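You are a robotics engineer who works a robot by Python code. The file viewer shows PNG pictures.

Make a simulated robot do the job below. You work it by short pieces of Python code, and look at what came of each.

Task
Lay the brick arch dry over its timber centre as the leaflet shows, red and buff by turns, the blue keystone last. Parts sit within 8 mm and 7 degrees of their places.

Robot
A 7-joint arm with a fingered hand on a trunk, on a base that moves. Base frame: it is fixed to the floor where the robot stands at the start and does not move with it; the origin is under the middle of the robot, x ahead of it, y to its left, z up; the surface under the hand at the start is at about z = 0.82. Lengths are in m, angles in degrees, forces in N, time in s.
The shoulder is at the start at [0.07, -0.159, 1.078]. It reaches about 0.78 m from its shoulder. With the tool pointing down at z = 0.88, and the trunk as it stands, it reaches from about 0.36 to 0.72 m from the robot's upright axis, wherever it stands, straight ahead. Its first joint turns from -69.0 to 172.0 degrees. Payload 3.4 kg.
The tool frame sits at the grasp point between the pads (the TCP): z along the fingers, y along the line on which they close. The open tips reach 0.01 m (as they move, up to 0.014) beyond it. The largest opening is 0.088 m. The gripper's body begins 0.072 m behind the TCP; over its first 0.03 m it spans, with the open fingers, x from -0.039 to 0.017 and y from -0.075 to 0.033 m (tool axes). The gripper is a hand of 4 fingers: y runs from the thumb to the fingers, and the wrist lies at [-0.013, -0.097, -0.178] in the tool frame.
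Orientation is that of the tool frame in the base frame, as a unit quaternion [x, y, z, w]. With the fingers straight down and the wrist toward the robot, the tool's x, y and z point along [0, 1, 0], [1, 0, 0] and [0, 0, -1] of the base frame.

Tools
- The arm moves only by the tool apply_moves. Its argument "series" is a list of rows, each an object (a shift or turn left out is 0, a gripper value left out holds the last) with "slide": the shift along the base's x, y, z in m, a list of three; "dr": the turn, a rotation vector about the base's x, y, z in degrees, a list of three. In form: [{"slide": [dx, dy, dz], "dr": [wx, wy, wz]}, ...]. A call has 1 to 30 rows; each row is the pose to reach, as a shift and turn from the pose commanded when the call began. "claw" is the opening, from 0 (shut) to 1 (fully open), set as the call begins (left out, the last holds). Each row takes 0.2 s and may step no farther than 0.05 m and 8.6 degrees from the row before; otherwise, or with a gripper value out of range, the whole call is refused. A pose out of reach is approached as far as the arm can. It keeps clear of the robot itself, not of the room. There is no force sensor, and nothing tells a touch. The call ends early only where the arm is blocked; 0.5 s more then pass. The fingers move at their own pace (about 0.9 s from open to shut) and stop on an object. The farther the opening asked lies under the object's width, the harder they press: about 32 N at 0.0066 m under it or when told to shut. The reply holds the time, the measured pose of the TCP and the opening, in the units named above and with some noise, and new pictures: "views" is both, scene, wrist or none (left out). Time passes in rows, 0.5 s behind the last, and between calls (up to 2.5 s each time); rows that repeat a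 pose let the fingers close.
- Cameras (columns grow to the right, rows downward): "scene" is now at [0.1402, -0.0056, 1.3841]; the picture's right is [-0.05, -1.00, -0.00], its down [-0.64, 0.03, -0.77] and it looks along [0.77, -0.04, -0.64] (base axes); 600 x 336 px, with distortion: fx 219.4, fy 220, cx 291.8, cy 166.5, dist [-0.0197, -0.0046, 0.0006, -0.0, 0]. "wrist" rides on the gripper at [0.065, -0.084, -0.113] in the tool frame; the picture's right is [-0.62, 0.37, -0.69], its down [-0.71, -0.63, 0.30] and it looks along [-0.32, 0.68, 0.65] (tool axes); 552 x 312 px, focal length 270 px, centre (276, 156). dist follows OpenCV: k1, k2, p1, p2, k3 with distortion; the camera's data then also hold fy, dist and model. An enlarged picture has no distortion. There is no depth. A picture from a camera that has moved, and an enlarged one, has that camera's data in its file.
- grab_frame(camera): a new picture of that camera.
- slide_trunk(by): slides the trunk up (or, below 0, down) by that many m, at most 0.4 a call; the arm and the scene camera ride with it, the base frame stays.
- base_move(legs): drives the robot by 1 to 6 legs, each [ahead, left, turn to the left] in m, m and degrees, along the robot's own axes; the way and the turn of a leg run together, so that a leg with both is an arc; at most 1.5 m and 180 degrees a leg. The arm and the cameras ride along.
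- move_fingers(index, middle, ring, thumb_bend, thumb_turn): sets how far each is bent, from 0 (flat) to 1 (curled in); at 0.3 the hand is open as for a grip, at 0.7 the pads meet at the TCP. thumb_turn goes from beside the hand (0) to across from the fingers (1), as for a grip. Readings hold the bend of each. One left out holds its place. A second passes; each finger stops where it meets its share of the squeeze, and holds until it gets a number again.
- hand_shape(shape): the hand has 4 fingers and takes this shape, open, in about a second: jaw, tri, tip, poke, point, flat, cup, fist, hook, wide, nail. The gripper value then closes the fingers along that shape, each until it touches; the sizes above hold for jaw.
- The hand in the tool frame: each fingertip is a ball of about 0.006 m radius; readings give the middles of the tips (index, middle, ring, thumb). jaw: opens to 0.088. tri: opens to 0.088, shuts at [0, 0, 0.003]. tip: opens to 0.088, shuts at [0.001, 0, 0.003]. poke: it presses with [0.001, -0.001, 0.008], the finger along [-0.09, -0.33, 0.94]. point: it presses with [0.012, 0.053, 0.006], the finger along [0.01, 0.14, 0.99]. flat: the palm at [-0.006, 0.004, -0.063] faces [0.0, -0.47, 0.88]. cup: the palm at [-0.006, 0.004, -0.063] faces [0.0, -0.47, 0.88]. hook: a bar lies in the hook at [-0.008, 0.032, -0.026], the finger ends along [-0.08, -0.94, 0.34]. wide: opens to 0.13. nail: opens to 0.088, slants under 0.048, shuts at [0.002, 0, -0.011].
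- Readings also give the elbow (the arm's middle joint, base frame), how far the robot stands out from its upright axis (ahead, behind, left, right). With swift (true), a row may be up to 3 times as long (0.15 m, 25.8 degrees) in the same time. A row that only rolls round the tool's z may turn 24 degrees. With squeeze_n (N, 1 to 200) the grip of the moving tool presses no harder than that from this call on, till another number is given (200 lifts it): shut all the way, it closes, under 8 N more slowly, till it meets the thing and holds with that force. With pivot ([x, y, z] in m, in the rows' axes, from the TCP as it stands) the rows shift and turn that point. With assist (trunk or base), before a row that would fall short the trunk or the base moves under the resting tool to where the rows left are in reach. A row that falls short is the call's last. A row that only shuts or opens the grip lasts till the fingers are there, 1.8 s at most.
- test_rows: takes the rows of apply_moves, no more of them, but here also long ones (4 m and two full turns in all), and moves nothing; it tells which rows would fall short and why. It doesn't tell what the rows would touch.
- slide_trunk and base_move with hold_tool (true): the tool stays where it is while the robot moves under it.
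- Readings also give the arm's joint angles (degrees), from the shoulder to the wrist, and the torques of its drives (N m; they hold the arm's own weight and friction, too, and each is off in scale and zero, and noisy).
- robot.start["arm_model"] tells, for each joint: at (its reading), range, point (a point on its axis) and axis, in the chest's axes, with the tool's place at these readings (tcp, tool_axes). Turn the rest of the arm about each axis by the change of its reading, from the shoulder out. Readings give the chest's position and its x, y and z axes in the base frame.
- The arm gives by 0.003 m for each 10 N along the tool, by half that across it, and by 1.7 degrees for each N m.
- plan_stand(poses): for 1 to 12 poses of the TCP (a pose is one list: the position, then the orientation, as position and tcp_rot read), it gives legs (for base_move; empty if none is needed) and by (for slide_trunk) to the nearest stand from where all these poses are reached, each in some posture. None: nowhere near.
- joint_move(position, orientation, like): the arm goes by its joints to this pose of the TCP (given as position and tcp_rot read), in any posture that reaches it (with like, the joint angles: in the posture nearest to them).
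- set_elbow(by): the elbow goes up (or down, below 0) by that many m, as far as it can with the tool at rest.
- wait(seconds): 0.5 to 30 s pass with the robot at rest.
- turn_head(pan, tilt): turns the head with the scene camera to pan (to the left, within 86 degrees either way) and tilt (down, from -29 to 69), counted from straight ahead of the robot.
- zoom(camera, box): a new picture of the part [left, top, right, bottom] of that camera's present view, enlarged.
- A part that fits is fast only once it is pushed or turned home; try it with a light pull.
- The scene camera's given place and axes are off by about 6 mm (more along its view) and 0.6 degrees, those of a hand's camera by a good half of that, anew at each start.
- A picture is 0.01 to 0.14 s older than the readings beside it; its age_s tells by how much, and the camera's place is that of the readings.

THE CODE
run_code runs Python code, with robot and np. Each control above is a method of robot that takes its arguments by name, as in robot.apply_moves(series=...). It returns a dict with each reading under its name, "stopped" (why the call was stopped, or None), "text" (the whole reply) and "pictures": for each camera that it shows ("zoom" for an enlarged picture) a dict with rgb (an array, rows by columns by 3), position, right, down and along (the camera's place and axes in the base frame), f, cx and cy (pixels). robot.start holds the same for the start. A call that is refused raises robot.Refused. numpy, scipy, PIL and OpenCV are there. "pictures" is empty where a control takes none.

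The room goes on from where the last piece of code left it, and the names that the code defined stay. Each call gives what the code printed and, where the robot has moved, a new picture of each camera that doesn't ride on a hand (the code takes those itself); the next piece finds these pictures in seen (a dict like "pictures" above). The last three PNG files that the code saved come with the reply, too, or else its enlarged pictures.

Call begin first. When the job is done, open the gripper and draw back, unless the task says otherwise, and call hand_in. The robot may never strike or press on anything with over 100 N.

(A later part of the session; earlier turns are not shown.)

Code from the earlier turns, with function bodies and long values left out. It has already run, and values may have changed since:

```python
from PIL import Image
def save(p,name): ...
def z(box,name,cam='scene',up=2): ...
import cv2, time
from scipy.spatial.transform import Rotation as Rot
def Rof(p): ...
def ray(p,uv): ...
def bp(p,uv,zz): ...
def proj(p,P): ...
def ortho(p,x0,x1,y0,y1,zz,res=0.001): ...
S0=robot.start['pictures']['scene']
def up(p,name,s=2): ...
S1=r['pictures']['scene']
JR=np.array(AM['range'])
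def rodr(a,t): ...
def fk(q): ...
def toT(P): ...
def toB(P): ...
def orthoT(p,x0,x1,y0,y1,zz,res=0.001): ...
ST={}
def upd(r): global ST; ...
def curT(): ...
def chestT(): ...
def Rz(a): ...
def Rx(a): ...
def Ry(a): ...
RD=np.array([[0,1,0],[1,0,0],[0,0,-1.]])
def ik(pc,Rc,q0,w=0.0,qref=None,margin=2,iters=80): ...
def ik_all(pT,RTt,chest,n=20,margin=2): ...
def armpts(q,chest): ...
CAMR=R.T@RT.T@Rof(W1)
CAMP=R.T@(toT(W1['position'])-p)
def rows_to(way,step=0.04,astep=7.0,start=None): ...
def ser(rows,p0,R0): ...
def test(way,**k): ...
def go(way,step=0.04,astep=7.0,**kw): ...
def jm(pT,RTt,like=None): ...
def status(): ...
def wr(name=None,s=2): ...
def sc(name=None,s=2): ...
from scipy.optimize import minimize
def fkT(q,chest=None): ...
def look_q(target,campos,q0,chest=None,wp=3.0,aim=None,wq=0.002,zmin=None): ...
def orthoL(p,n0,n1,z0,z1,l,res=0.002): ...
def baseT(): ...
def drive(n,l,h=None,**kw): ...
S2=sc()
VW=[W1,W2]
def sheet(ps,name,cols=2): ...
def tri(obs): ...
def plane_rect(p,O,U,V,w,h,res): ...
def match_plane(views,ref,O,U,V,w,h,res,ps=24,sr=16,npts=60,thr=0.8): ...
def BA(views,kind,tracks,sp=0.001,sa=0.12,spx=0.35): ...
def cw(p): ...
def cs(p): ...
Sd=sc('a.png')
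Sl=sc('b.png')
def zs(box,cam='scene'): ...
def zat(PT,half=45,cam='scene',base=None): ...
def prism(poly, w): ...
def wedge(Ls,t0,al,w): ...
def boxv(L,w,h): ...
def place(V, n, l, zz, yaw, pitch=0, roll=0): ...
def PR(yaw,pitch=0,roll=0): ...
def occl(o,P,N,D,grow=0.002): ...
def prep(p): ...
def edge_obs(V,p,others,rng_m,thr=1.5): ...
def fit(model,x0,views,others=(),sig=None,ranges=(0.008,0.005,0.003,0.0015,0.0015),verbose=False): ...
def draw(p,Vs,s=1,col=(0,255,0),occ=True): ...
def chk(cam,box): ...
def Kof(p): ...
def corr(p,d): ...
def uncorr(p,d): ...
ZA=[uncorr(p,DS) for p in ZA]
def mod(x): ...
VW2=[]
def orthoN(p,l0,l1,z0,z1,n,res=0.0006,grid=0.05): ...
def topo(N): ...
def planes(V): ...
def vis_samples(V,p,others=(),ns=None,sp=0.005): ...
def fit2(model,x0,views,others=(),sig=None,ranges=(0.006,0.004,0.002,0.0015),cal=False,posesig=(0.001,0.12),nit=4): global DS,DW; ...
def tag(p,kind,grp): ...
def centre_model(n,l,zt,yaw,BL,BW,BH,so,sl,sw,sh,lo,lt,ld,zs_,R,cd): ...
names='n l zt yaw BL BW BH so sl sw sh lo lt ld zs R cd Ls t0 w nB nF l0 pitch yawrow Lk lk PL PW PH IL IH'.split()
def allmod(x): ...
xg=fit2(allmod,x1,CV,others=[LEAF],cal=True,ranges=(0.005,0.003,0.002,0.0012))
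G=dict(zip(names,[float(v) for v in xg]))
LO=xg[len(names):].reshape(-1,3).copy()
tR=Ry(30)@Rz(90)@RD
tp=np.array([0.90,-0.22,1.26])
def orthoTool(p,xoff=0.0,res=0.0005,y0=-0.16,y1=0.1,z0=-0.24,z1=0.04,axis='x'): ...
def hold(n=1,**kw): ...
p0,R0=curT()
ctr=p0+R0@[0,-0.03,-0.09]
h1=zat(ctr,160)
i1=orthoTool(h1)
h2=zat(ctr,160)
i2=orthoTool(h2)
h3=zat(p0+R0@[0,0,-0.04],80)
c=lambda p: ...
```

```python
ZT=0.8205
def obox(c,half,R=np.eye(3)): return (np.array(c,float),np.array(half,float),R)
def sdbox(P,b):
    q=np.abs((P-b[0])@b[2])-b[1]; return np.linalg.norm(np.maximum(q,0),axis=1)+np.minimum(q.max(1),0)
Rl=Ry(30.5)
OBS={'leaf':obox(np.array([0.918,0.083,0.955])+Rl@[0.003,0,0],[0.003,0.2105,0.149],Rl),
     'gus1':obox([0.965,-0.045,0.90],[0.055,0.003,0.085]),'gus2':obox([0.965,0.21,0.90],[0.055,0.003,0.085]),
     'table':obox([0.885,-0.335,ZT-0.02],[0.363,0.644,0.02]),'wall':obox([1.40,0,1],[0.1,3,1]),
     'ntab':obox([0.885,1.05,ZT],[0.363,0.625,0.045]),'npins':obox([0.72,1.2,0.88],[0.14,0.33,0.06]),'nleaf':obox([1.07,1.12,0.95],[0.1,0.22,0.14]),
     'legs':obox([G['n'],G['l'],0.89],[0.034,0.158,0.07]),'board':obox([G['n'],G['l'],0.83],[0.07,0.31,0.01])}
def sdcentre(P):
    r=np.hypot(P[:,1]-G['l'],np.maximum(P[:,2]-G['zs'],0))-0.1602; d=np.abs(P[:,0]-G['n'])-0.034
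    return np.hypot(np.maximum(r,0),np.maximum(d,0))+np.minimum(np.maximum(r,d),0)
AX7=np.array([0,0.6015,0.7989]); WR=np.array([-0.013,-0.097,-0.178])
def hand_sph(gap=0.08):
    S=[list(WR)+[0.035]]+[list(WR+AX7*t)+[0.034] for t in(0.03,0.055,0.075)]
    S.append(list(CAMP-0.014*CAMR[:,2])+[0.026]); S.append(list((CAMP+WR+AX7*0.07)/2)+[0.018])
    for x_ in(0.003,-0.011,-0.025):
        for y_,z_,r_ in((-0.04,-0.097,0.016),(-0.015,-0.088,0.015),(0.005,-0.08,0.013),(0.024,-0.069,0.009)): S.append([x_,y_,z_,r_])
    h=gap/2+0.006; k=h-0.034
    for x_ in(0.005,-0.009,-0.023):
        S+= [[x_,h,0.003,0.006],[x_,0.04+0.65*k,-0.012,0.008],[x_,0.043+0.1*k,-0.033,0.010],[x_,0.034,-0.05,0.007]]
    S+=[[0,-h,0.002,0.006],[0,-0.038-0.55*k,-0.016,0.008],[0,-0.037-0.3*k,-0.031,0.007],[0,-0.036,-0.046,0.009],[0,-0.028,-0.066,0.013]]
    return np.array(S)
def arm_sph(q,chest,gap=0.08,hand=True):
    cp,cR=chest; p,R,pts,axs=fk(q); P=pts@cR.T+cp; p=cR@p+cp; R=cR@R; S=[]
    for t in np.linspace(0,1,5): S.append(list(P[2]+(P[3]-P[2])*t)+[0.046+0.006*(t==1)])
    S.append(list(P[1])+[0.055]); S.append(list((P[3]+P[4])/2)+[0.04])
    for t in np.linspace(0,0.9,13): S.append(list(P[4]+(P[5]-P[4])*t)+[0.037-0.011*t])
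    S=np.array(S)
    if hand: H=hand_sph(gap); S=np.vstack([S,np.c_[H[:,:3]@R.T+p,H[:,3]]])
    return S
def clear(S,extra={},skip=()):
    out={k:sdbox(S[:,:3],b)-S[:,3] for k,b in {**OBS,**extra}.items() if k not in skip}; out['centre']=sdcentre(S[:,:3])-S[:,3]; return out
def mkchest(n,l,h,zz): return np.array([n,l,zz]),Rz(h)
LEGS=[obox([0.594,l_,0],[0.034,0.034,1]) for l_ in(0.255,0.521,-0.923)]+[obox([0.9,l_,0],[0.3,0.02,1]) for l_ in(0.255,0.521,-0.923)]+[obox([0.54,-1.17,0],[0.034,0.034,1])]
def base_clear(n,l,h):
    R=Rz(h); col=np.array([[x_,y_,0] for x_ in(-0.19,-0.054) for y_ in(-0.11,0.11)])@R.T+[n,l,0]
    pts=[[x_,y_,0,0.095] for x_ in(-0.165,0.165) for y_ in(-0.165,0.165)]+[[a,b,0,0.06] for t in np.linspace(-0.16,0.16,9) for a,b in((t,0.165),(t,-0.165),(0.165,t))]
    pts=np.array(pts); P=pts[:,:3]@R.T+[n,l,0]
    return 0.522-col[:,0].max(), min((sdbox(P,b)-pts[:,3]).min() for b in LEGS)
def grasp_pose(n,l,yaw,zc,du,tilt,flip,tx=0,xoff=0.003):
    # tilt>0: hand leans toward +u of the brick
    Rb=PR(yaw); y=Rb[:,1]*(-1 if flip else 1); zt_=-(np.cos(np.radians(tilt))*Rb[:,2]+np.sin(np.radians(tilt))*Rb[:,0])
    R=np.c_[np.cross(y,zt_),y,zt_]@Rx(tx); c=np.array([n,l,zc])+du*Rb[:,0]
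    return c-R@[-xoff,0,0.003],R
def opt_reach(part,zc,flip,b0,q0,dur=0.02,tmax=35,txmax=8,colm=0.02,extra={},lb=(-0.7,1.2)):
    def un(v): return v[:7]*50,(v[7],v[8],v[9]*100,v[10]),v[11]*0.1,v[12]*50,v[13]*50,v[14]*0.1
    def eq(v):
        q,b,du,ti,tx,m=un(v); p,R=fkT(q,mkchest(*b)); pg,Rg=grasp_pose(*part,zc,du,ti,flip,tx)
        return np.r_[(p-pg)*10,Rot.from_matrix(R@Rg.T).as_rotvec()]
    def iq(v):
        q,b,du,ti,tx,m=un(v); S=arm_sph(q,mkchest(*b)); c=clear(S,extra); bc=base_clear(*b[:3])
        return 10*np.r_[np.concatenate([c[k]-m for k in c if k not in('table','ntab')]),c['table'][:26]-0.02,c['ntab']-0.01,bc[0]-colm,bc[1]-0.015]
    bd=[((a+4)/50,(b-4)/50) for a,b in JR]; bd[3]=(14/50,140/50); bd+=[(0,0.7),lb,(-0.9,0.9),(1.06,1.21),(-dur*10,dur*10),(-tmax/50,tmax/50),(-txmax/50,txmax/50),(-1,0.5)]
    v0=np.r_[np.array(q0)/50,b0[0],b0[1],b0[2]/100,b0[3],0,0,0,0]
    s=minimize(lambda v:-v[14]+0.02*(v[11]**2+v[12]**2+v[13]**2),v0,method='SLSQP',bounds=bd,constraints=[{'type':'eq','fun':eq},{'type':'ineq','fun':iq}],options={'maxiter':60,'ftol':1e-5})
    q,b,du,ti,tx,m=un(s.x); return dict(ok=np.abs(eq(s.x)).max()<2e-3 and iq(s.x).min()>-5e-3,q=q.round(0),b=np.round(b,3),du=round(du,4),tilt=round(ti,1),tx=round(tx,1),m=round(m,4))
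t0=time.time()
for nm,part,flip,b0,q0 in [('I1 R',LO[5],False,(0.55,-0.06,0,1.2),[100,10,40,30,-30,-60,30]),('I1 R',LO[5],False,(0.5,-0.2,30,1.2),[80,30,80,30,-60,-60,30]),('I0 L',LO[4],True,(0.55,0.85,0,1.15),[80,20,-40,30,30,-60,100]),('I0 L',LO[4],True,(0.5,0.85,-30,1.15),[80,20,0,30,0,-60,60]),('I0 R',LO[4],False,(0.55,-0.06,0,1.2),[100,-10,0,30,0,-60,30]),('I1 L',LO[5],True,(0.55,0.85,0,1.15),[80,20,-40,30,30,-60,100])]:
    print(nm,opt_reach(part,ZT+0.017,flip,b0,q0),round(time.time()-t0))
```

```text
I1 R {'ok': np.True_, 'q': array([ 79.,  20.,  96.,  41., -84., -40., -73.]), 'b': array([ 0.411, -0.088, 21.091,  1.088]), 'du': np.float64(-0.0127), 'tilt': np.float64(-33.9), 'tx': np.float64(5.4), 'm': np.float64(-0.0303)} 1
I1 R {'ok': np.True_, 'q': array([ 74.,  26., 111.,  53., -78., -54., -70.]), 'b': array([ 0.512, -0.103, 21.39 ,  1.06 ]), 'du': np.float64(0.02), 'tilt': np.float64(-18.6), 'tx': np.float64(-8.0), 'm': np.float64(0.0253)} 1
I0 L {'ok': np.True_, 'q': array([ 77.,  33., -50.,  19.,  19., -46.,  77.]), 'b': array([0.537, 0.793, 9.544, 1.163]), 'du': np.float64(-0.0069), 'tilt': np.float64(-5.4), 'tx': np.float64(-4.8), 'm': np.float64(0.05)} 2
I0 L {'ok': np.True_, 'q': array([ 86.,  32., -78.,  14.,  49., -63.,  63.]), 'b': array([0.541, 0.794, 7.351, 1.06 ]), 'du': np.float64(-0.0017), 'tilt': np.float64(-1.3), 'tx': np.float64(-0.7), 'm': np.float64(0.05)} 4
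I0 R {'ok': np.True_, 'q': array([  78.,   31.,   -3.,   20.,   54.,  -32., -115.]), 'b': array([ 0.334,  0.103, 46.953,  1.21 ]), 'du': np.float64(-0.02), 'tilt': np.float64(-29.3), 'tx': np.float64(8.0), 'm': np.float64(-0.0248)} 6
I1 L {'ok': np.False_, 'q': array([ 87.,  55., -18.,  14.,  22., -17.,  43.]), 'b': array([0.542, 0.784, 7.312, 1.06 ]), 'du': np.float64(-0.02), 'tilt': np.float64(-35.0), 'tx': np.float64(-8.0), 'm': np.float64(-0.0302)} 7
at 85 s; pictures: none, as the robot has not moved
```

```python
PL,PW,PH,IL,IH=0.1022,0.056,0.044,0.125,0.030
ZB=ZT+0.018
PARTS={}
def pbox(L,H,n,l,zb,yaw): return obox([n,l,zb+H/2],[L/2,PW/2,H/2],PR(yaw))
for i in range(4): PARTS['P%d'%i]=pbox(PL,PH,LO[i][0],LO[i][1],ZT,LO[i][2])
for i in range(2): PARTS['I%d'%i]=pbox(IL,IH,LO[4+i][0],LO[4+i][1],ZT,LO[4+i][2])
WPOS={}
for i in range(8): WPOS['B%d'%i]=(G['nB'],G['l0']-i*G['pitch'],0)
for i in range(7): WPOS['F%d'%i]=(G['nF'],G['l0']-i*G['pitch'] if i!=1 else G['lk'],0)
for k,(n,l,yw) in WPOS.items(): PARTS[k]=pbox(0.106 if k!='F1' else 0.126,0.054,n,l,ZT,yw)
def but(*ks): return {k:v for k,v in PARTS.items() if k not in ks}
def minclear(S,extra,skip=('table',)):
    c=clear(S,extra,skip); k=min(c,key=lambda k:c[k].min()); return round(float(c[k].min()),4),k,int(c[k].argmin())
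def opt_stand(poses,b0,q0,extra={},fixh=None,fixz=None,fixb=None,jm_=15,mcap=0.04,colm=0.025,qref=None,gap=0.08,wq=0.01,lb=(-0.7,1.2)):
    N=len(poses); qref=np.array(q0 if qref is None else qref,float)
    def un(v): return v[:7*N].reshape(N,7)*50,(v[-5],v[-4],v[-3]*100,v[-2]),v[-1]*0.1
    def eq(v):
        Q,b,m=un(v); o=[]
        for q,(pg,Rg) in zip(Q,poses):
            p,R=fkT(q,mkchest(*b)); o+=[(p-pg)*10,Rot.from_matrix(R@Rg.T).as_rotvec()]
        return np.concatenate(o)
    def iq(v):
        Q,b,m=un(v); o=[]; ch=mkchest(*b); body=obox(ch[0]+ch[1]@[0.045,0,0.1],[0.085,0.095,0.26],ch[1])
        for q in Q:
            S=arm_sph(q,ch,gap)[:38]; c=clear(S,extra); A=np.array([c[k] for k in c if k!='table']).min(0)
            o+=[A[:26]-m,A[26:]-np.minimum(m,0.012),c['table'][:26]-0.02,sdbox(S[7:,:3],body)-S[7:,3]-0.03]
        bc=base_clear(*b[:3]); return 10*np.r_[np.concatenate(o),bc[0]-colm,bc[1]-0.02]
    bd=[((a+jm_)/50,(b-jm_)/50) for a,b in JR]; bd[3]=(25/50,130/50); bd=bd*N
    bd+=[(-0.2,0.7) if fixb is None else (fixb[0],fixb[0]),lb if fixb is None else (fixb[1],fixb[1]),(-0.9,0.9) if fixh is None else (fixh/100,fixh/100),(1.06,1.208) if fixz is None else (fixz,fixz),(-1,mcap*10)]
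    v0=np.r_[np.tile(np.array(q0)/50,N),b0[0],b0[1],b0[2]/100,b0[3],0]
    def cost(v):
        Q,b,m=un(v); return -v[-1]+wq*np.sum(((Q-qref)/50)**2)/N+0.05*np.sum((np.diff(Q,axis=0)/50)**2)+0.1*((b[0]-b0[0])**2+(b[1]-b0[1])**2+(b[3]-b0[3])**2)+0.02*((b[2]-b0[2])/100)**2
    s=minimize(cost,v0,method='SLSQP',bounds=bd,constraints=[{'type':'eq','fun':eq},{'type':'ineq','fun':iq}],options={'maxiter':80,'ftol':1e-5})
    Q,b,m=un(s.x); return dict(ok=bool(np.abs(eq(s.x)).max()<2e-3 and iq(s.x).min()>-5e-3),Q=Q.round(0),b=np.round(b,3),m=round(float(m),4))
def upz(pose,dz,dl=0,dn=0): return pose[0]+[dn,dl,dz],pose[1]
QN=[100,30,60,70,-50,-60,20]
for nm,i,tilt in [('P3',3,-20),('P3',3,-30),('P2',2,20),('P2',2,30),('P1',1,30),('P1',1,40),('P0',0,-12)]:
    g=grasp_pose(*LO[i],ZT+0.024,0,tilt,False); o=opt_stand([g,upz(g,0.08)],(0.45,-0.15,0,1.2),QN,but(nm),fixh=0); print(nm,tilt,o['ok'],o['b'],o['m'],o['Q'].tolist(),minclear(arm_sph(o['Q'][0],mkchest(*o['b'])),but(nm)))
for nm,l,tilt in [('L',G['l']+0.212,-25),('L',G['l']+0.212,-12),('R',G['l']-0.212,25),('R',G['l']-0.212,35)]:
    g=grasp_pose(G['n'],l,0,ZB+0.024,0,tilt,False); o=opt_stand([g,upz(g,0.15)],(0.3,l+0.1,0,1.2),QN,but(),fixh=0); print(nm,tilt,o['ok'],o['b'],o['m'],o['Q'].tolist(),minclear(arm_sph(o['Q'][0],mkchest(*o['b'])),but(),('table','board')))
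```

```text
P3 -20 True [ 0.303 -0.075  0.     1.091] -0.0224 [[101.0, 25.0, 41.0, 47.0, -77.0, -30.0, 8.0], [109.0, 27.0, 43.0, 50.0, -75.0, -38.0, 4.0]] (-0.0202, 'centre', 20)
P3 -30 True [ 0.284 -0.095  0.     1.066] -0.007 [[101.0, 18.0, 39.0, 44.0, -89.0, -34.0, 17.0], [109.0, 20.0, 43.0, 46.0, -85.0, -42.0, 10.0]] (-0.0084, 'centre', 20)
P2 20 True [ 0.388 -0.059  0.     1.06 ] 0.0223 [[96.0, 4.0, 36.0, 27.0, -71.0, -44.0, 84.0], [104.0, 5.0, 39.0, 28.0, -69.0, -51.0, 80.0]] (0.0308, 'leaf', 17)
P2 30 True [ 0.367 -0.055  0.     1.06 ] 0.0348 [[94.0, 6.0, 37.0, 25.0, -70.0, -34.0, 87.0], [103.0, 8.0, 39.0, 30.0, -69.0, -40.0, 84.0]] (0.0468, 'leaf', 18)
P1 30 True [ 0.486 -0.057  0.     1.092] 0.0168 [[96.0, 20.0, 55.0, 56.0, -28.0, -27.0, -6.0], [106.0, 21.0, 54.0, 60.0, -30.0, -32.0, 2.0]] (0.0174, 'centre', 4)
P1 40 True [ 0.474 -0.058  0.     1.139] 0.0325 [[81.0, 13.0, 63.0, 32.0, -11.0, -39.0, -25.0], [93.0, 19.0, 59.0, 46.0, -15.0, -37.0, -15.0]] (0.0307, 'P2', 35)
P0 -12 True [ 0.21  -0.035  0.     1.06 ] 0.04 [[103.0, -8.0, 70.0, 81.0, -85.0, -33.0, -2.0], [109.0, -6.0, 78.0, 81.0, -77.0, -42.0, -6.0]] (0.0111, 'F0', 51)
L -25 True [ 0.146 -0.067  0.     1.112] 0.04 [[97.0, 8.0, 38.0, 40.0, -89.0, -44.0, 37.0], [112.0, 11.0, 44.0, 41.0, -82.0, -56.0, 24.0]] (0.0356, 'centre', 46)
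L -12 True [ 0.146 -0.036  0.     1.124] 0.037 [[96.0, 18.0, 45.0, 40.0, -79.0, -37.0, 26.0], [111.0, 20.0, 49.0, 42.0, -74.0, -51.0, 18.0]] (0.0291, 'centre', 46)
R 25 True [ 0.174 -0.551  0.     1.093] 0.04 [[96.0, 32.0, 61.0, 57.0, -59.0, -29.0, 21.0], [111.0, 32.0, 63.0, 57.0, -57.0, -45.0, 24.0]] (0.0428, 'centre', 38)
R 35 True [ 0.179 -0.587  0.     1.068] 0.04 [[95.0, 34.0, 67.0, 60.0, -54.0, -28.0, 21.0], [111.0, 33.0, 67.0, 59.0, -53.0, -43.0, 27.0]] (0.0479, 'centre', 38)
at 85 s; pictures: none, as the robot has not moved
```

```python
for tilt,du,tx,flip in [(-40,0,0,False),(-45,0,0,False),(-40,-0.008,0,False),(-40,-0.008,-6,False),(-40,-0.008,6,False),(-15,0,0,True)]:
    g=grasp_pose(*LO[3],ZT+0.024,du,tilt,flip,tx); o=opt_stand([g,upz(g,0.08)],(0.45,-0.15,0,1.2),QN if not flip else [100,30,60,70,-50,-90,150],but('P3'),fixh=0,fixz=1.2); print(tilt,du,tx,flip,o['ok'],o['b'],o['m'],o['Q'].tolist(),minclear(arm_sph(o['Q'][0],mkchest(*o['b'])),but('P3')))
```

```text
-40 0 0 False True [ 0.323 -0.17   0.     1.2  ] 0.0078 [[86.0, 6.0, 34.0, 45.0, -121.0, -40.0, 54.0], [100.0, 11.0, 36.0, 59.0, -118.0, -45.0, 51.0]] (0.0032, 'centre', 21)
-45 0 0 False True [ 0.335 -0.188  0.     1.2  ] 0.0121 [[87.0, 2.0, 31.0, 48.0, -123.0, -46.0, 59.0], [101.0, 6.0, 33.0, 63.0, -120.0, -50.0, 57.0]] (0.0111, 'centre', 13)
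-40 -0.008 0 False True [ 0.322 -0.165  0.     1.2  ] 0.014 [[86.0, 6.0, 35.0, 45.0, -121.0, -41.0, 54.0], [100.0, 11.0, 37.0, 60.0, -119.0, -45.0, 52.0]] (0.0099, 'centre', 21)
-40 -0.008 -6 False True [ 0.306 -0.195  0.     1.2  ] 0.0009 [[83.0, 3.0, 36.0, 41.0, -128.0, -38.0, 59.0], [97.0, 8.0, 38.0, 57.0, -126.0, -43.0, 56.0]] (-0.0028, 'centre', 21)
-40 -0.008 6 False True [ 0.329 -0.115  0.     1.2  ] 0.029 [[87.0, 8.0, 31.0, 43.0, -110.0, -39.0, 46.0], [101.0, 12.0, 32.0, 58.0, -108.0, -44.0, 44.0]] (0.029, 'centre', 21)
-15 0 0 True False [ 0.375 -0.057  0.     1.2  ] 0.04 [[120.0, -6.0, -27.0, 25.0, -11.0, -80.0, 157.0], [138.0, -8.0, -33.0, 37.0, -3.0, -80.0, 157.0]] (0.1608, 'centre', 47)
at 85 s; pictures: none, as the robot has not moved
```

```python
def drive(n,l,h=None,check=True,**kw):
    b=baseT(); h=b[2] if h is None else h
    if check:
        w=np.array([base_clear(b[0]+(n-b[0])*t,b[1]+(l-b[1])*t,b[2]) for t in np.linspace(0,1,15)]+[base_clear(n,l,b[2]+(h-b[2])*t) for t in np.linspace(0,1,8)]).min(0)
        if w[0]<0.012 or w[1]<0.008: raise RuntimeError('base path too tight %s'%w)
    d=Rz(-b[2])@np.array([n-b[0],l-b[1],0]); dh=h-b[2]; legs=[]
    if np.linalg.norm(d)>0.004: legs.append([float(d[0]),float(d[1]),0])
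    if abs(dh)>0.5: legs.append([0,0,float(dh)])
    if legs: r=upd(robot.base_move(legs=legs,**kw))
    return baseT()
def trunk(zz,**kw):
    d=zz-chestT()[0][2]
    if abs(d)>0.004: upd(robot.slide_trunk(by=float(min(d,ST['trunk travel left (down, up)'][1])),**kw))
def nowclear(*ex,skip=('table',),gap=None):
    S=arm_sph(ST['joint angles'],chestT(),ST['finger_gap'] if gap is None else gap); return minclear(S[:26],but(*ex),skip),minclear(S[26:],but(*ex),skip)
def simpath(way,ex=(),gap=0.08,chest=None,q0=None,start=None,skip=('table',),step=0.02,verbose=False):
    chest=chestT() if chest is None else chest; q=np.array(ST['joint angles'] if q0 is None else q0,float); worst=[(1,),(1,)]; emax=0
    for p,R in rows_to([(w[0],w[1] if len(w)>1 else None) for w in way],step,6,start):
        q,e=ik(chest[1].T@(p-chest[0]),chest[1].T@R,q); emax=max(emax,e); S=arm_sph(q,chest,gap)
        for i,s in enumerate((S[:26],S[26:])):
            m=minclear(s,but(*ex),skip)
            if m[0]<worst[i][0]: worst[i]=m+(p.round(3).tolist(),)
    return dict(e=round(emax,4),arm=worst[0],hand=worst[1],q=q.round(0).tolist())
def CL(g): return float(np.clip(g/0.088,0,1))
def look_at(PT):
    c,cR=chestT(); d=cR.T@(np.array(PT)-(c+cR@[0.13,0,0.31])); pan=np.degrees(np.arctan2(d[1],d[0])); tilt=np.degrees(np.arctan2(-d[2],np.hypot(d[0],d[1])))
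    upd(robot.turn_head(pan=float(np.clip(pan,-85,85)),tilt=float(np.clip(tilt,-25,68))))
gP0=grasp_pose(*LO[0],ZT+0.022,0,-12,False)
o=opt_stand([gP0,upz(gP0,0.15)],(0.15,0.2,0,1.2),QN,but('P0'),fixh=0,fixz=1.2,wq=0.03); print(o)
hold(1,claw=CL(0.076)); go([([0.85,-0.35,1.26],RD)])
print(drive(0.15,-0.25)); print(drive(o['b'][0],o['b'][1])); status()
print(test([upz(gP0,0.3),upz(gP0,0.12),gP0])); print(simpath([upz(gP0,0.3),upz(gP0,0.12),gP0],['P0'],0.076))
```

```text
{'ok': True, 'Q': array([[ 86.,   6.,  60.,  78., -85., -21., -23.],
       [102.,  12.,  70.,  89., -77., -35., -20.]]), 'b': array([0.154, 0.077, 0.   , 1.2  ]), 'm': 0.04}
[ 0.1477 -0.2503  0.204 ]
[ 0.154   0.0684 -0.2894]
tcp [ 0.5614 -0.0368  1.2617] rotvec vs RD [ 0.4 -0.3 -0.3] gap 0.077 q [139.0, 54.6, 83.9, 120.2, -82.3, -89.4, 65.4] chest [0.154  0.0684 1.2091] hd -0.3 elbow [ 0.3443 -0.2969  1.3477]
every row is in reach
fingertips at the last pose, as now bent (base frame): [[0.55, 0.423, 0.84], [0.563, 0.426, 0.843], [0.576, 0.429, 0.849], [0.573, 0.337, 0.841]]
{'e': np.float64(0.0001), 'arm': (0.0497, 'F0', 24, [0.633, 0.244, 0.845]), 'hand': (0.0113, 'F0', 25, [0.633, 0.244, 0.845]), 'q': [77.0, 7.0, 71.0, 75.0, -95.0, -29.0, -24.0]}
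at 94 s; pictures: scene
```

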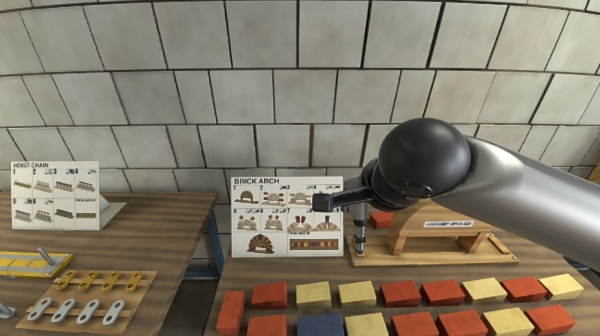

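```python
go([upz(gP0,0.3),upz(gP0,0.07)]); status(); look_at(gP0[0])
VP=boxv(PL-0.0005,PW,PH-0.001); VI=boxv(IL,PW,IH-0.0005); VWd=wedge(0.102,0.033,6,PW); VK=wedge(0.1217,0.033,6,PW)
def V6(V,x): return place(V,x[0],x[1],x[2],x[3],x[4],x[5])
def hand_mask(p,grow=0.004):
    H,W=p['rgb'].shape[:2]; m=np.full((H,W),255,'uint8'); P0,R0=curT(); gap=ST['finger_gap']
    Hs=hand_sph(gap); S=np.c_[Hs[:,:3]@R0.T+P0,Hs[:,3]]
    if p['kind']==1: S=np.vstack([S,arm_sph(ST['joint angles'],chestT(),hand=False)[1:]])
    else: S=S[6:]
    # fill in between finger spheres
    F=np.c_[Hs[18:,:3]@R0.T+P0,Hs[18:,3]]; ex=[(F[i]+F[i+1])/2 for i in range(len(F)-1) if np.linalg.norm(F[i,:3]-F[i+1,:3])<0.03]; S=np.vstack([S,ex])
    for s in S:
        d=(toB(s[:3])-p['position'])@p['along']
        if d<0.02: continue
        uv=proj(p,toB(s[:3]))[0]
        if np.abs(uv).max()<4000: cv2.circle(m,(int(uv[0]),int(uv[1])),int((s[3]+grow)/d*p['f']*1.1),0,-1)
    return m
def views_at(PT,size=0.09,scene=True,wrist=True):
    out=[]
    for kind_,cam,use in((0,'wrist',wrist),(1,'scene',scene)):
        if not use: continue
        b=cw(wr()) if kind_==0 else cs(sc()); d=(toB(PT)-b['position'])@b['along']
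        half=size*1.3/max(d,0.03)*b['f']
        p=b if half>200 else zat(PT,max(half,45),cam,b)
        p['kind']=kind_; m=hand_mask(p); p=tag(p,kind_,kind_); p['mask']=m; out.append(p)
    return out
def fitpose(V,x0,vs,others=(),sig=(0.01,0.01,0.01,8,8,8),ranges=(0.006,0.004,0.002,0.0013),name=None,posesig=(0.0006,0.06)):
    x=fit2(lambda x:V6(V,x),x0,vs,others=others,sig=np.array(sig,float),ranges=ranges,posesig=posesig)
    if name: 
        ims=[]
        for p in fit2.cams:
            im=draw(p,[V6(V,x)]+list(others)); 
            ims.append(im)
        sheet(ims,name)
    return x
vs=views_at(gP0[0]+[0,0,0.02],0.11)
x=fitpose(VP,[LO[0][0],LO[0][1],ZT,LO[0][2],0,0],vs,sig=(0.01,0.01,0.003,5,0.01,0.01),name='a.png'); print(x,fit2.inl,fit2.n)
sheet([cv2.cvtColor(p['mask'],cv2.COLOR_GRAY2RGB)//2+p['rgb']//2 for p in vs],'b.png')
```

```text
tcp [0.6331 0.245  0.9135] rotvec vs RD [-9.5 -9.3 88.7] gap 0.0769 q [84.8, 10.2, 74.6, 83.0, -93.2, -34.6, -19.5] chest [0.1544 0.0726 1.2095] hd -0.3 elbow [ 0.5005 -0.1119  1.1772]
[ 0.6365  0.244   0.8192 88.9669  0.     -0.    ] 0.7900552486187845 181
at 100 s; pictures: scene, a.png, b.png
```

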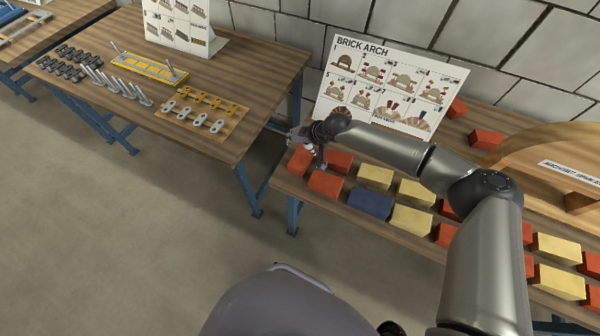

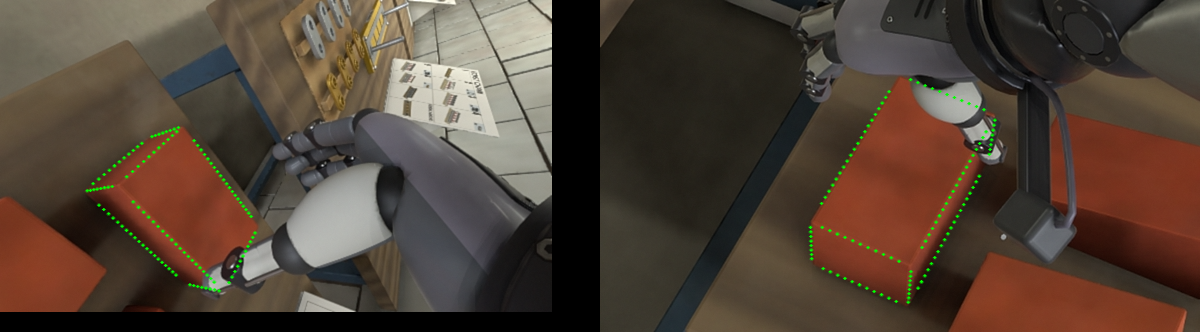

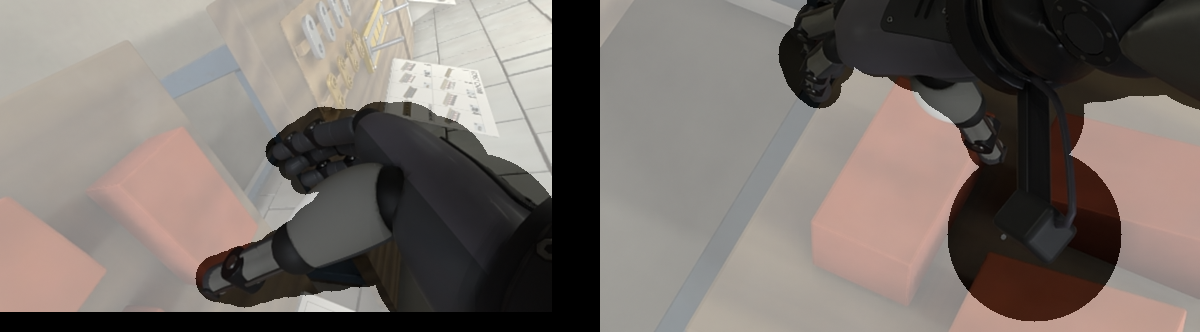

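```python
go([upz(gP0,0.03),(gP0[0],gP0[1],0.012)]); status(); tq0=np.array(ST['joint torques'])
hold(1,claw=0.0); hold(2); print(ST['finger_gap'],ST['fingertips'],ST['bend'])
def inhand_from(x):  # brick pose x -> pose in tool frame
    p,R=curT(); return R.T@(np.array(x[:3])-p), R.T@PR(x[3],x[4],x[5])
def pose_from(ih,tool=None):
    p,R=curT() if tool is None else tool; return p+R@ih[0],R@ih[1]
def x_of(P,Rb):
    e=Rot.from_matrix(Rb).as_euler('ZYX',degrees=True); return np.r_[P,(e[0]+90+180)%360-180,-e[1],e[2]]
IH0=inhand_from([LO[0][0],LO[0][1],ZT,LO[0][2],0,0])
go([(curT()[0]+[0,0,0.06],None,0.015)]); status(); print(np.array(ST['joint torques'])-tq0, ST['fingertips'])
def fit_inhand(V,ih,name='a.png',others=(),scene=True,ranges=(0.006,0.004,0.002,0.0013)):
    P,Rb=pose_from(ih); c=V.mean(0); C=P+Rb@c; vs=views_at(C,0.085,scene=scene)
    def mod(x): return (V-c)@(Rb@Rot.from_rotvec(np.radians(x[3:])).as_matrix()).T+C+Rb@x[:3]
    x=fit2(mod,np.zeros(6),vs,others=others,sig=np.r_[[0.005]*3,[5]*3],ranges=ranges,posesig=(0.0006,0.06))
    R2=Rb@Rot.from_rotvec(np.radians(x[3:])).as_matrix(); P2=C+Rb@x[:3]-R2@c; p,R=curT()
    if name: sheet([draw(p_,[mod(x)]) for p_ in fit2.cams],name)
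    print('in-hand change (u,v,z mm; deg)',(x[:3]*1000).round(1),x[3:].round(1),'inl %.2f n %d'%(fit2.inl,fit2.n))
    return R.T@(P2-p),R.T@R2
ih=fit_inhand(VP,IH0); print(x_of(*pose_from(ih)))
```

```text
tcp [0.633  0.2437 0.8458] rotvec vs RD [-9.5 -9.3 88.7] gap 0.0769 q [77.7, 7.5, 70.8, 76.0, -95.3, -28.6, -22.9] chest [0.1534 0.0716 1.2087] hd -0.3 elbow [ 0.4951 -0.0978  1.1407]
0.0002 [[0.0051, -0.0016, 0.0017], [-0.0092, 0.0013, 0.0021], [-0.0224, 0.0161, -0.0009], [-0.0006, 0.0019, 0.0]] [0.72, 0.72, 0.62, 0.76, 1.0]
tcp [0.6315 0.2455 0.906 ] rotvec vs RD [-9.5 -9.3 88.7] gap 0.0002 q [84.8, 10.2, 73.3, 83.1, -93.6, -33.3, -18.9] chest [0.1541 0.0726 1.2097] hd -0.3 elbow [ 0.4992 -0.1089  1.1775]
[ 0.37  1.54  0.58 -0.81  0.13 -0.13 -0.04] [[0.0051, -0.0016, 0.0017], [-0.0092, 0.0013, 0.0021], [-0.0223, 0.0057, -0.002], [-0.0006, 0.0019, 0.0]]
in-hand change (u,v,z mm; deg) [ 3.4 -1.8 -0.2] [-0.9  2.3  1.7] inl 0.72 n 32
[ 0.6401  0.2416  0.8795 90.612  -2.3499 -0.8944]
at 107 s; pictures: scene, a.png
```

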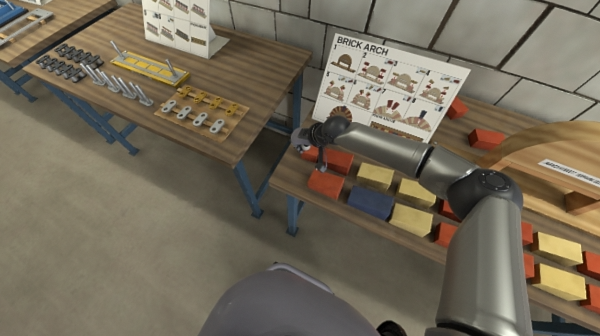

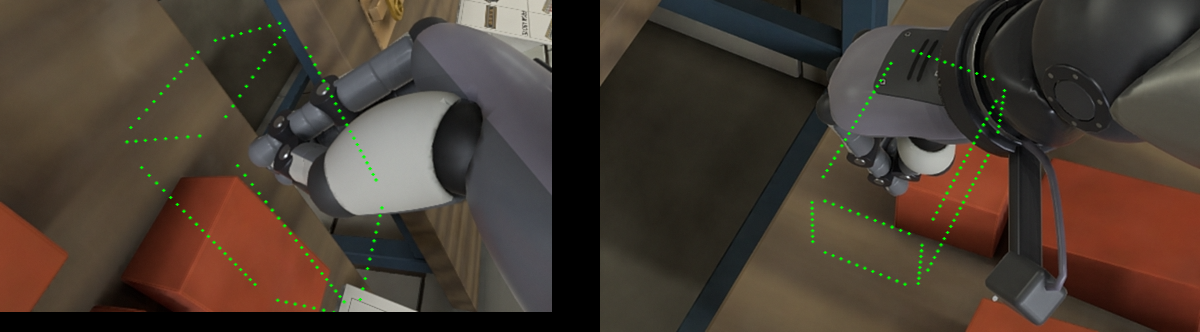

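```python
go([(curT()[0]+[-0.03,-0.05,0.15],None)],claw=CL(0.08)); status()
vs=views_at([0.68,0.2,0.84],0.16)
Image.fromarray(orthoT(cw(vs[0]),0.5,0.9,-0.05,0.35,ZT+0.043,0.0006)).save('b.png')
sheet([draw(cw(vs[0]),[place(VWd,*WPOS[k][:2],ZT,0) for k in('B0','F0','B1')]),draw(cs(vs[1]),[place(VWd,*WPOS[k][:2],ZT,0) for k in('B0','F0','B1')])],'a.png')
```

```text
tcp [0.6028 0.1951 1.0556] rotvec vs RD [-9.5 -9.3 88.7] gap 0.0796 q [101.2, 24.5, 82.0, 103.3, -84.1, -46.0, -14.3] chest [0.1539 0.0719 1.207 ] hd -0.3 elbow [ 0.4838 -0.1763  1.2536]
at 109 s; pictures: scene, b.png, a.png
```

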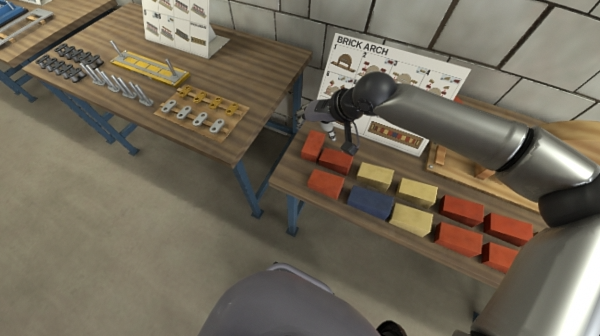

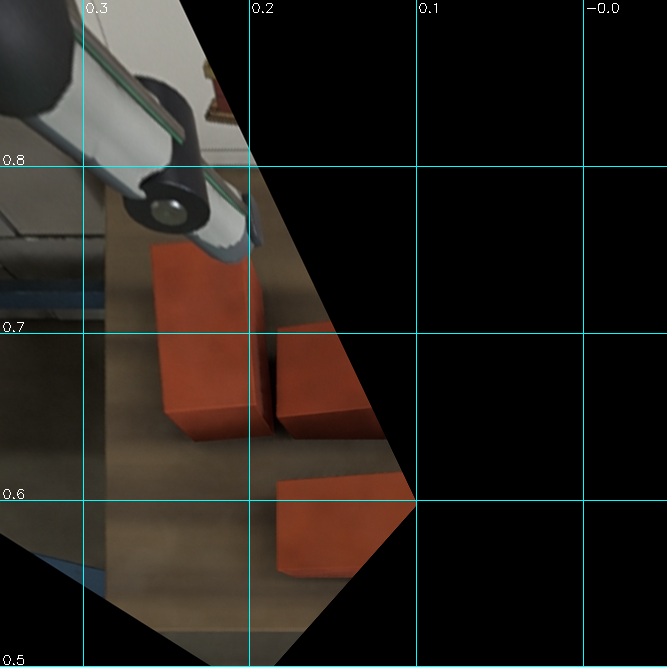

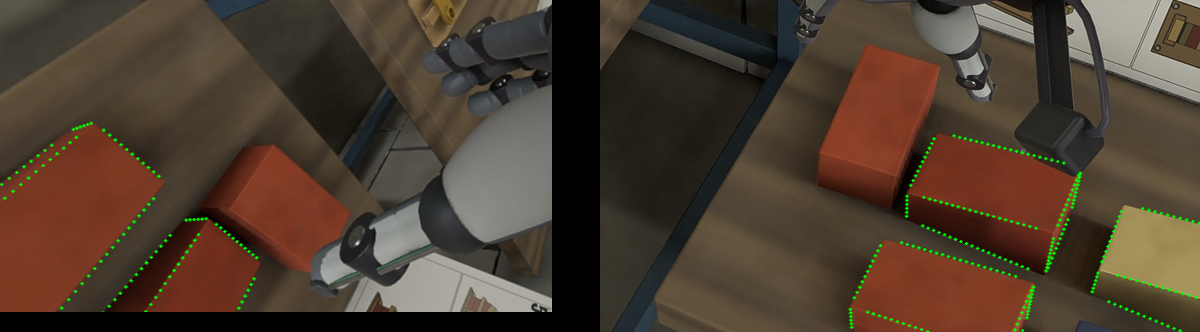

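```python
x=fitpose(VP,[0.70,0.228,ZT,94,0,0],vs,others=[place(VWd,*WPOS['B0'][:2],ZT,0)],sig=(0.01,0.01,0.001,5,0.01,0.01)); print(x,fit2.inl); LO[0]=x[[0,1,3]]; PARTS['P0']=pbox(PL,PH,*LO[0][:2],ZT,LO[0][2])
go([([0.62,-0.05,1.15],RD)])
print(drive(0.15,-0.70,0)); status()
upd(robot.hand_shape(shape='tri')); print(ST['fingertips'],ST['bend'],ST['finger_gap'])
for g in (0.07,0.056,0.03): hold(1,claw=CL(g)); print(ST['fingertips'],ST['bend'],ST['finger_gap'])
hold(1,claw=CL(0.076))
look_at([0.68,-0.81,0.85])
```

```text
[ 0.7057  0.2287  0.8202 95.0073  0.      0.    ] 0.9056603773584906
[ 0.149  -0.7036 -0.4951]
tcp [ 0.613  -0.8257  1.149 ] rotvec vs RD [ 0.   0.  -0.2] gap 0.0796 q [122.6, 58.0, 77.7, 123.3, -100.9, -78.0, 66.3] chest [ 0.149  -0.7036  1.2094] hd -0.5 elbow [ 0.3612 -1.0805  1.2993]
[[0.0071, 0.0465, 0.0028], [-0.007, 0.0493, 0.0039], [-0.0215, -0.0055, -0.042], [0.0004, -0.0496, 0.0008]] [0.32, 0.31, 0.92, 0.34, 0.98] 0.0821
[[0.0073, 0.0415, 0.005], [-0.0076, 0.0411, 0.0029], [-0.0211, -0.0063, -0.046], [0.0005, -0.0393, 0.003]] [0.35, 0.39, 0.95, 0.37, 0.99] 0.0741
[[0.0073, 0.0339, 0.0038], [-0.0074, 0.0339, 0.0026], [-0.0207, -0.0061, -0.0469], [0.0005, -0.035, 0.0024]] [0.44, 0.44, 0.95, 0.45, 0.99] 0.0557
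[[0.0084, 0.02, 0.0034], [-0.0063, 0.0205, 0.0025], [-0.0212, -0.0059, -0.0461], [-0.0011, -0.021, 0.0019]] [0.57, 0.57, 0.95, 0.57, 1.0] 0.0294
at 123 s; pictures: scene
```

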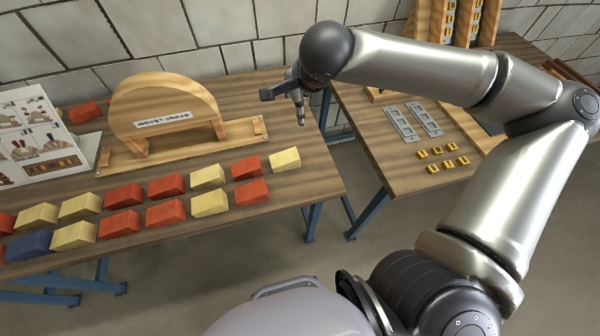

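```python
hold(1,claw=CL(0.056))
go([([0.60,-0.72,1.2],Ry(35)@Rz(-90)@RD)]); status(); p0,R0=curT(); look_at(p0)
h3=zat(p0+R0@[0,0,-0.04],80); Image.fromarray(orthoTool(h3,xoff=-0.021,res=0.0002,y0=-0.1,y1=0.08,z0=-0.12,z1=0.03)).save('b.png')
hold(1,claw=CL(0.076))
```

```text
go: off by 0.0138 m 10.8 deg time: 127.6
position: [0.7488, -0.5804, 1.1939]
tcp_rot: [0.941, 0.197, -0.273, 0.029]
finger_gap: 0.0563
shape: tri
bend: [0.44, 0.45, 0.95, 0.44, 0.99]
fingertips: [[0.007, 0.0345, 0.0025], [-0.0072, 0.0335, 0.0036], [-0.0212, -0.0059, -0.0461], [0.0003, -0.0335, 0.0026]]
joint angles: [137.9, -14.7, 27.7, 58.8, -33.1, -115.6, 96.8]
joint torques: [12.22, 3.93, 0.51, -4.84, -0.24, -0.42, 0.14]
e
tcp [ 0.6011 -0.7323  1.1939] rotvec vs RD [-24.2  24.5 -77. ] gap 0.0563 q [137.9, -14.7, 27.7, 58.8, -33.1, -115.6, 96.8] chest [ 0.1493 -0.7006  1.2126] hd -0.5 elbow [ 0.4156 -0.7735  1.3904]
at 129 s; pictures: scene, b.png
```

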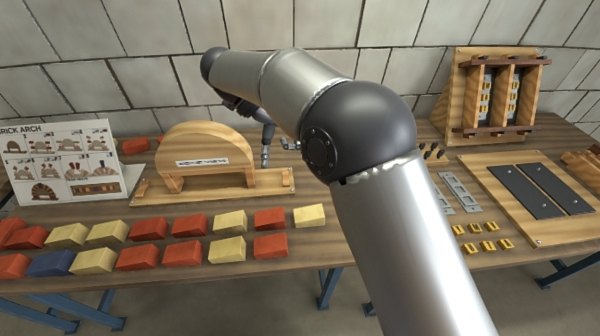

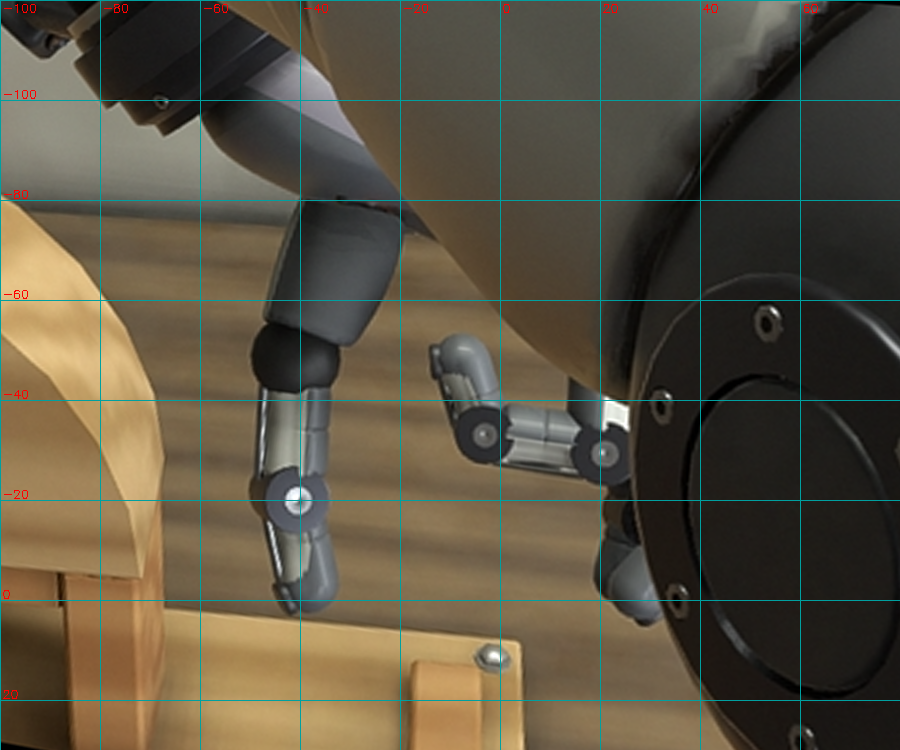

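```python
go([([0.62,-0.80,1.12],RD)]); 
g=grasp_pose(*WPOS['B7'],ZT+0.028,0.002,0,False,xoff=0.0)
go([upz(g,0.06)]); look_at(g[0]); go([(g[0],g[1],0.012)]); status()
xb=np.r_[WPOS['B7'][:2],ZT,0,0,0]; ih=inhand_from(xb)
ih=fit_inhand(VWd,ih,'a.png')
hold(1,claw=0.0,squeeze_n=6); hold(2); print(ST['finger_gap'],ST['fingertips'],ST['bend'])
ih=fit_inhand(VWd,ih,'b.png')
```

```text
tcp [ 0.6825 -0.8121  0.8508] rotvec vs RD [-0.3 -0.1 -0.1] gap 0.077 q [107.9, 21.8, 27.0, 99.8, -144.9, -33.7, 119.9] chest [ 0.1483 -0.7011  1.2105] hd -0.5 elbow [ 0.4743 -0.9537  1.2665]
in-hand change (u,v,z mm; deg) [ 1.3 -1.1 -0.3] [ 0.2 -1.3  1.1] inl 0.73 n 52
0.0527 [[0.0084, 0.0308, 0.0041], [-0.0066, 0.0307, 0.003], [-0.0208, -0.0071, -0.0523], [-0.0005, -0.0341, 0.0032]] [0.47, 0.47, 1.0, 0.45, 0.99]
in-hand change (u,v,z mm; deg) [-0.2 -0.7 -0.4] [ 0.1  0.4 -0.9] inl 0.96 n 57
at 140 s; pictures: scene, a.png, b.png
```

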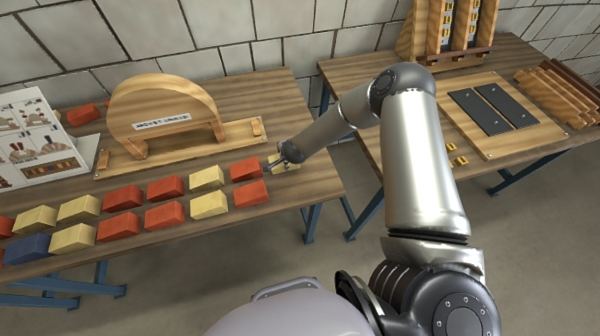

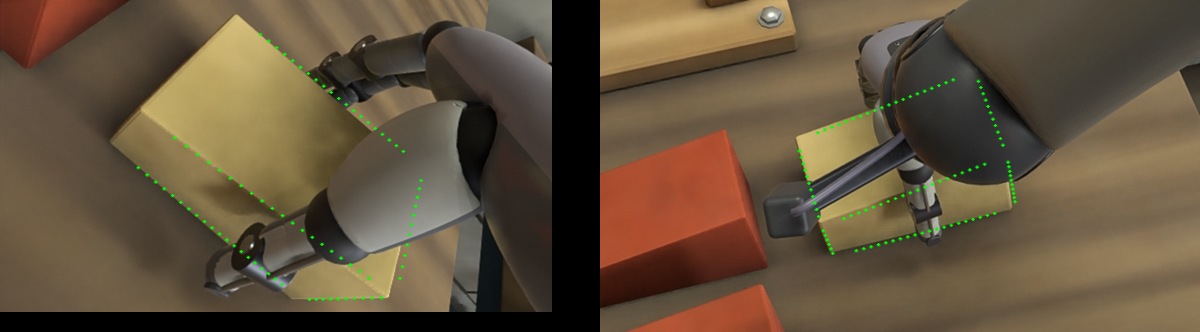

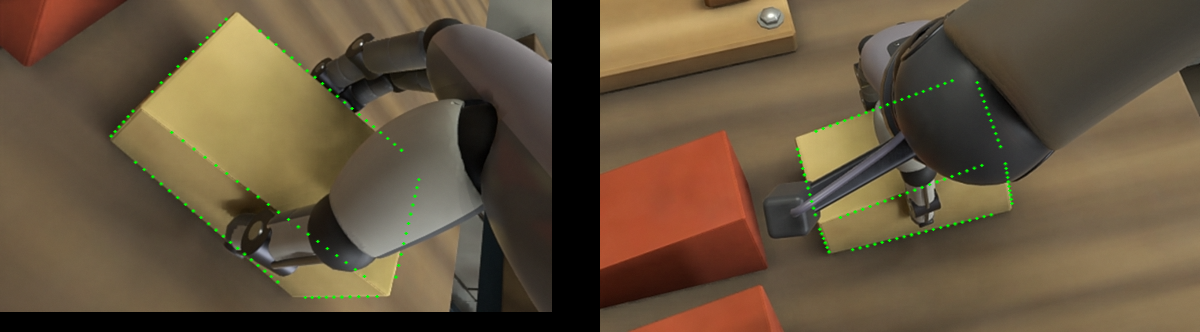

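```python
hold(3,claw=0.0,squeeze_n=12); print(ST['finger_gap'],ST['fingertips'],ST['bend'])
ih=fit_inhand(VWd,ih,'a.png')
tq=[np.array(hold(1)['joint torques']) for i in range(3)]
go([(curT()[0]+[0,0,0.012],None,0.006)]); hold(3); print(ST['finger_gap'],ST['fingertips'],ST['bend'])
ih=fit_inhand(VWd,ih,'b.png'); print(x_of(*pose_from(ih)))
tq2=[np.array(hold(1)['joint torques']) for i in range(3)]; print(np.mean(tq,0),np.mean(tq2,0))
```

```text
0.0503 [[0.0078, 0.03, 0.003], [-0.0072, 0.0301, 0.0038], [-0.0205, -0.0039, -0.0539], [0.0, -0.0326, 0.0033]] [0.48, 0.48, 1.0, 0.47, 0.99]
in-hand change (u,v,z mm; deg) [-0.1 -0.2 -0.1] [ 0.  -0.1 -0.3] inl 0.98 n 59
0.0498 [[0.0078, 0.03, 0.003], [-0.0072, 0.0301, 0.0038], [-0.0209, -0.0026, -0.0548], [0.0, -0.0332, 0.0021]] [0.48, 0.48, 1.0, 0.47, 1.0]
in-hand change (u,v,z mm; deg) [-0.6 -0.6  1.2] [ 0.   1.6 -0.3] inl 1.00 n 61
[ 0.6812 -0.8115  0.8335 -0.3242 -0.6226  0.3202]
[11.5533 -0.52    2.7333 -1.1233  0.0067 -0.0633  0.13  ] [14.27   -0.8433  3.8667 -2.96   -0.2567 -0.5033  0.1367]
at 145 s; pictures: scene, a.png, b.png
```

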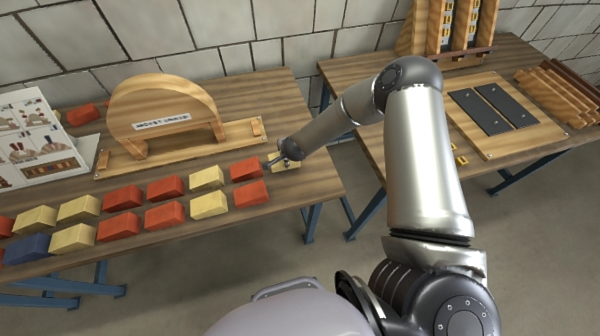

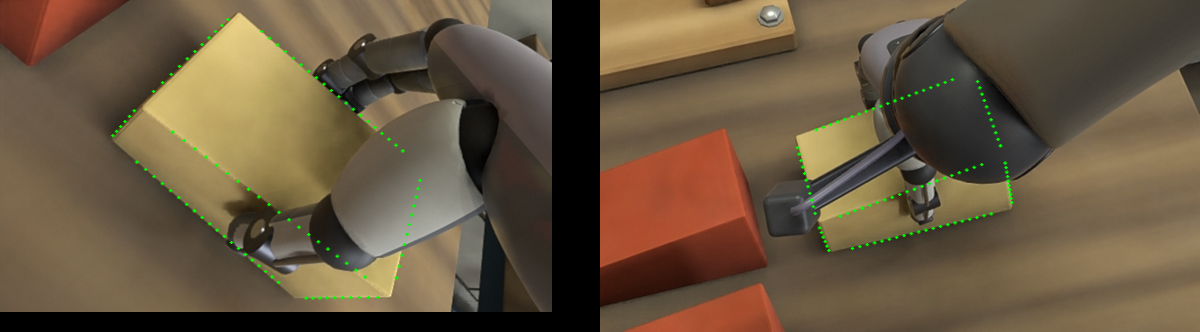

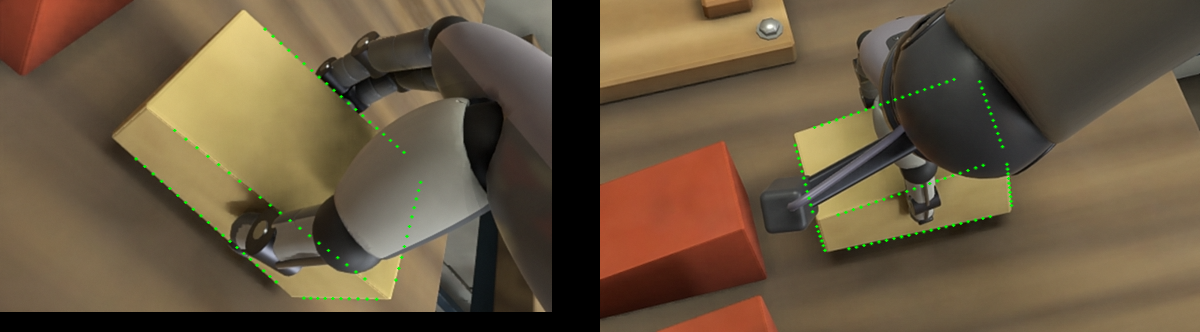

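```python
upd(robot.wait(seconds=20)); print(ST['finger_gap'],ST['fingertips'],ST['bend'])
ih=fit_inhand(VWd,ih,'a.png'); print(x_of(*pose_from(ih)))
hold(3,claw=0.0,squeeze_n=18); print(ST['finger_gap'],ST['fingertips'],ST['bend'])
ih=fit_inhand(VWd,ih,'b.png'); print(x_of(*pose_from(ih)))
upd(robot.wait(seconds=20)); print(ST['finger_gap'],ST['fingertips'],ST['bend'])
ih=fit_inhand(VWd,ih,'c.png'); print(x_of(*pose_from(ih)))
```

```text
0.0509 [[0.0078, 0.03, 0.003], [-0.0072, 0.0301, 0.0038], [-0.0209, -0.0026, -0.0548], [0.0007, -0.0335, 0.0022]] [0.48, 0.48, 1.0, 0.46, 0.99]
in-hand change (u,v,z mm; deg) [-0.  -0.4 -0. ] [0.3 0.6 0.2] inl 1.00 n 63
[ 0.681  -0.8112  0.8334 -0.1373 -1.1999  0.617 ]
0.0471 [[0.0072, 0.0302, 0.0042], [-0.0072, 0.03, 0.0038], [-0.0209, -0.0026, -0.0548], [0.0001, -0.0329, 0.002]] [0.48, 0.48, 1.0, 0.49, 1.0]
in-hand change (u,v,z mm; deg) [ 0.1  0.2 -0.2] [-0.8  0.1  0.4] inl 0.97 n 68
[ 0.6808 -0.8113  0.8331  0.2171 -1.2939 -0.1794]
0.0463 [[0.0072, 0.0302, 0.0042], [-0.0072, 0.03, 0.0038], [-0.0209, -0.0026, -0.0548], [0.001, -0.0333, 0.0027]] [0.48, 0.48, 1.0, 0.5, 1.0]
in-hand change (u,v,z mm; deg) [ 0.1 -0.  -0.1] [-0.1  0.1 -0.3] inl 1.00 n 66
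[ 0.6807 -0.8112  0.833  -0.039  -1.3868 -0.2964]
at 185 s; pictures: scene, a.png, b.png, c.png
```

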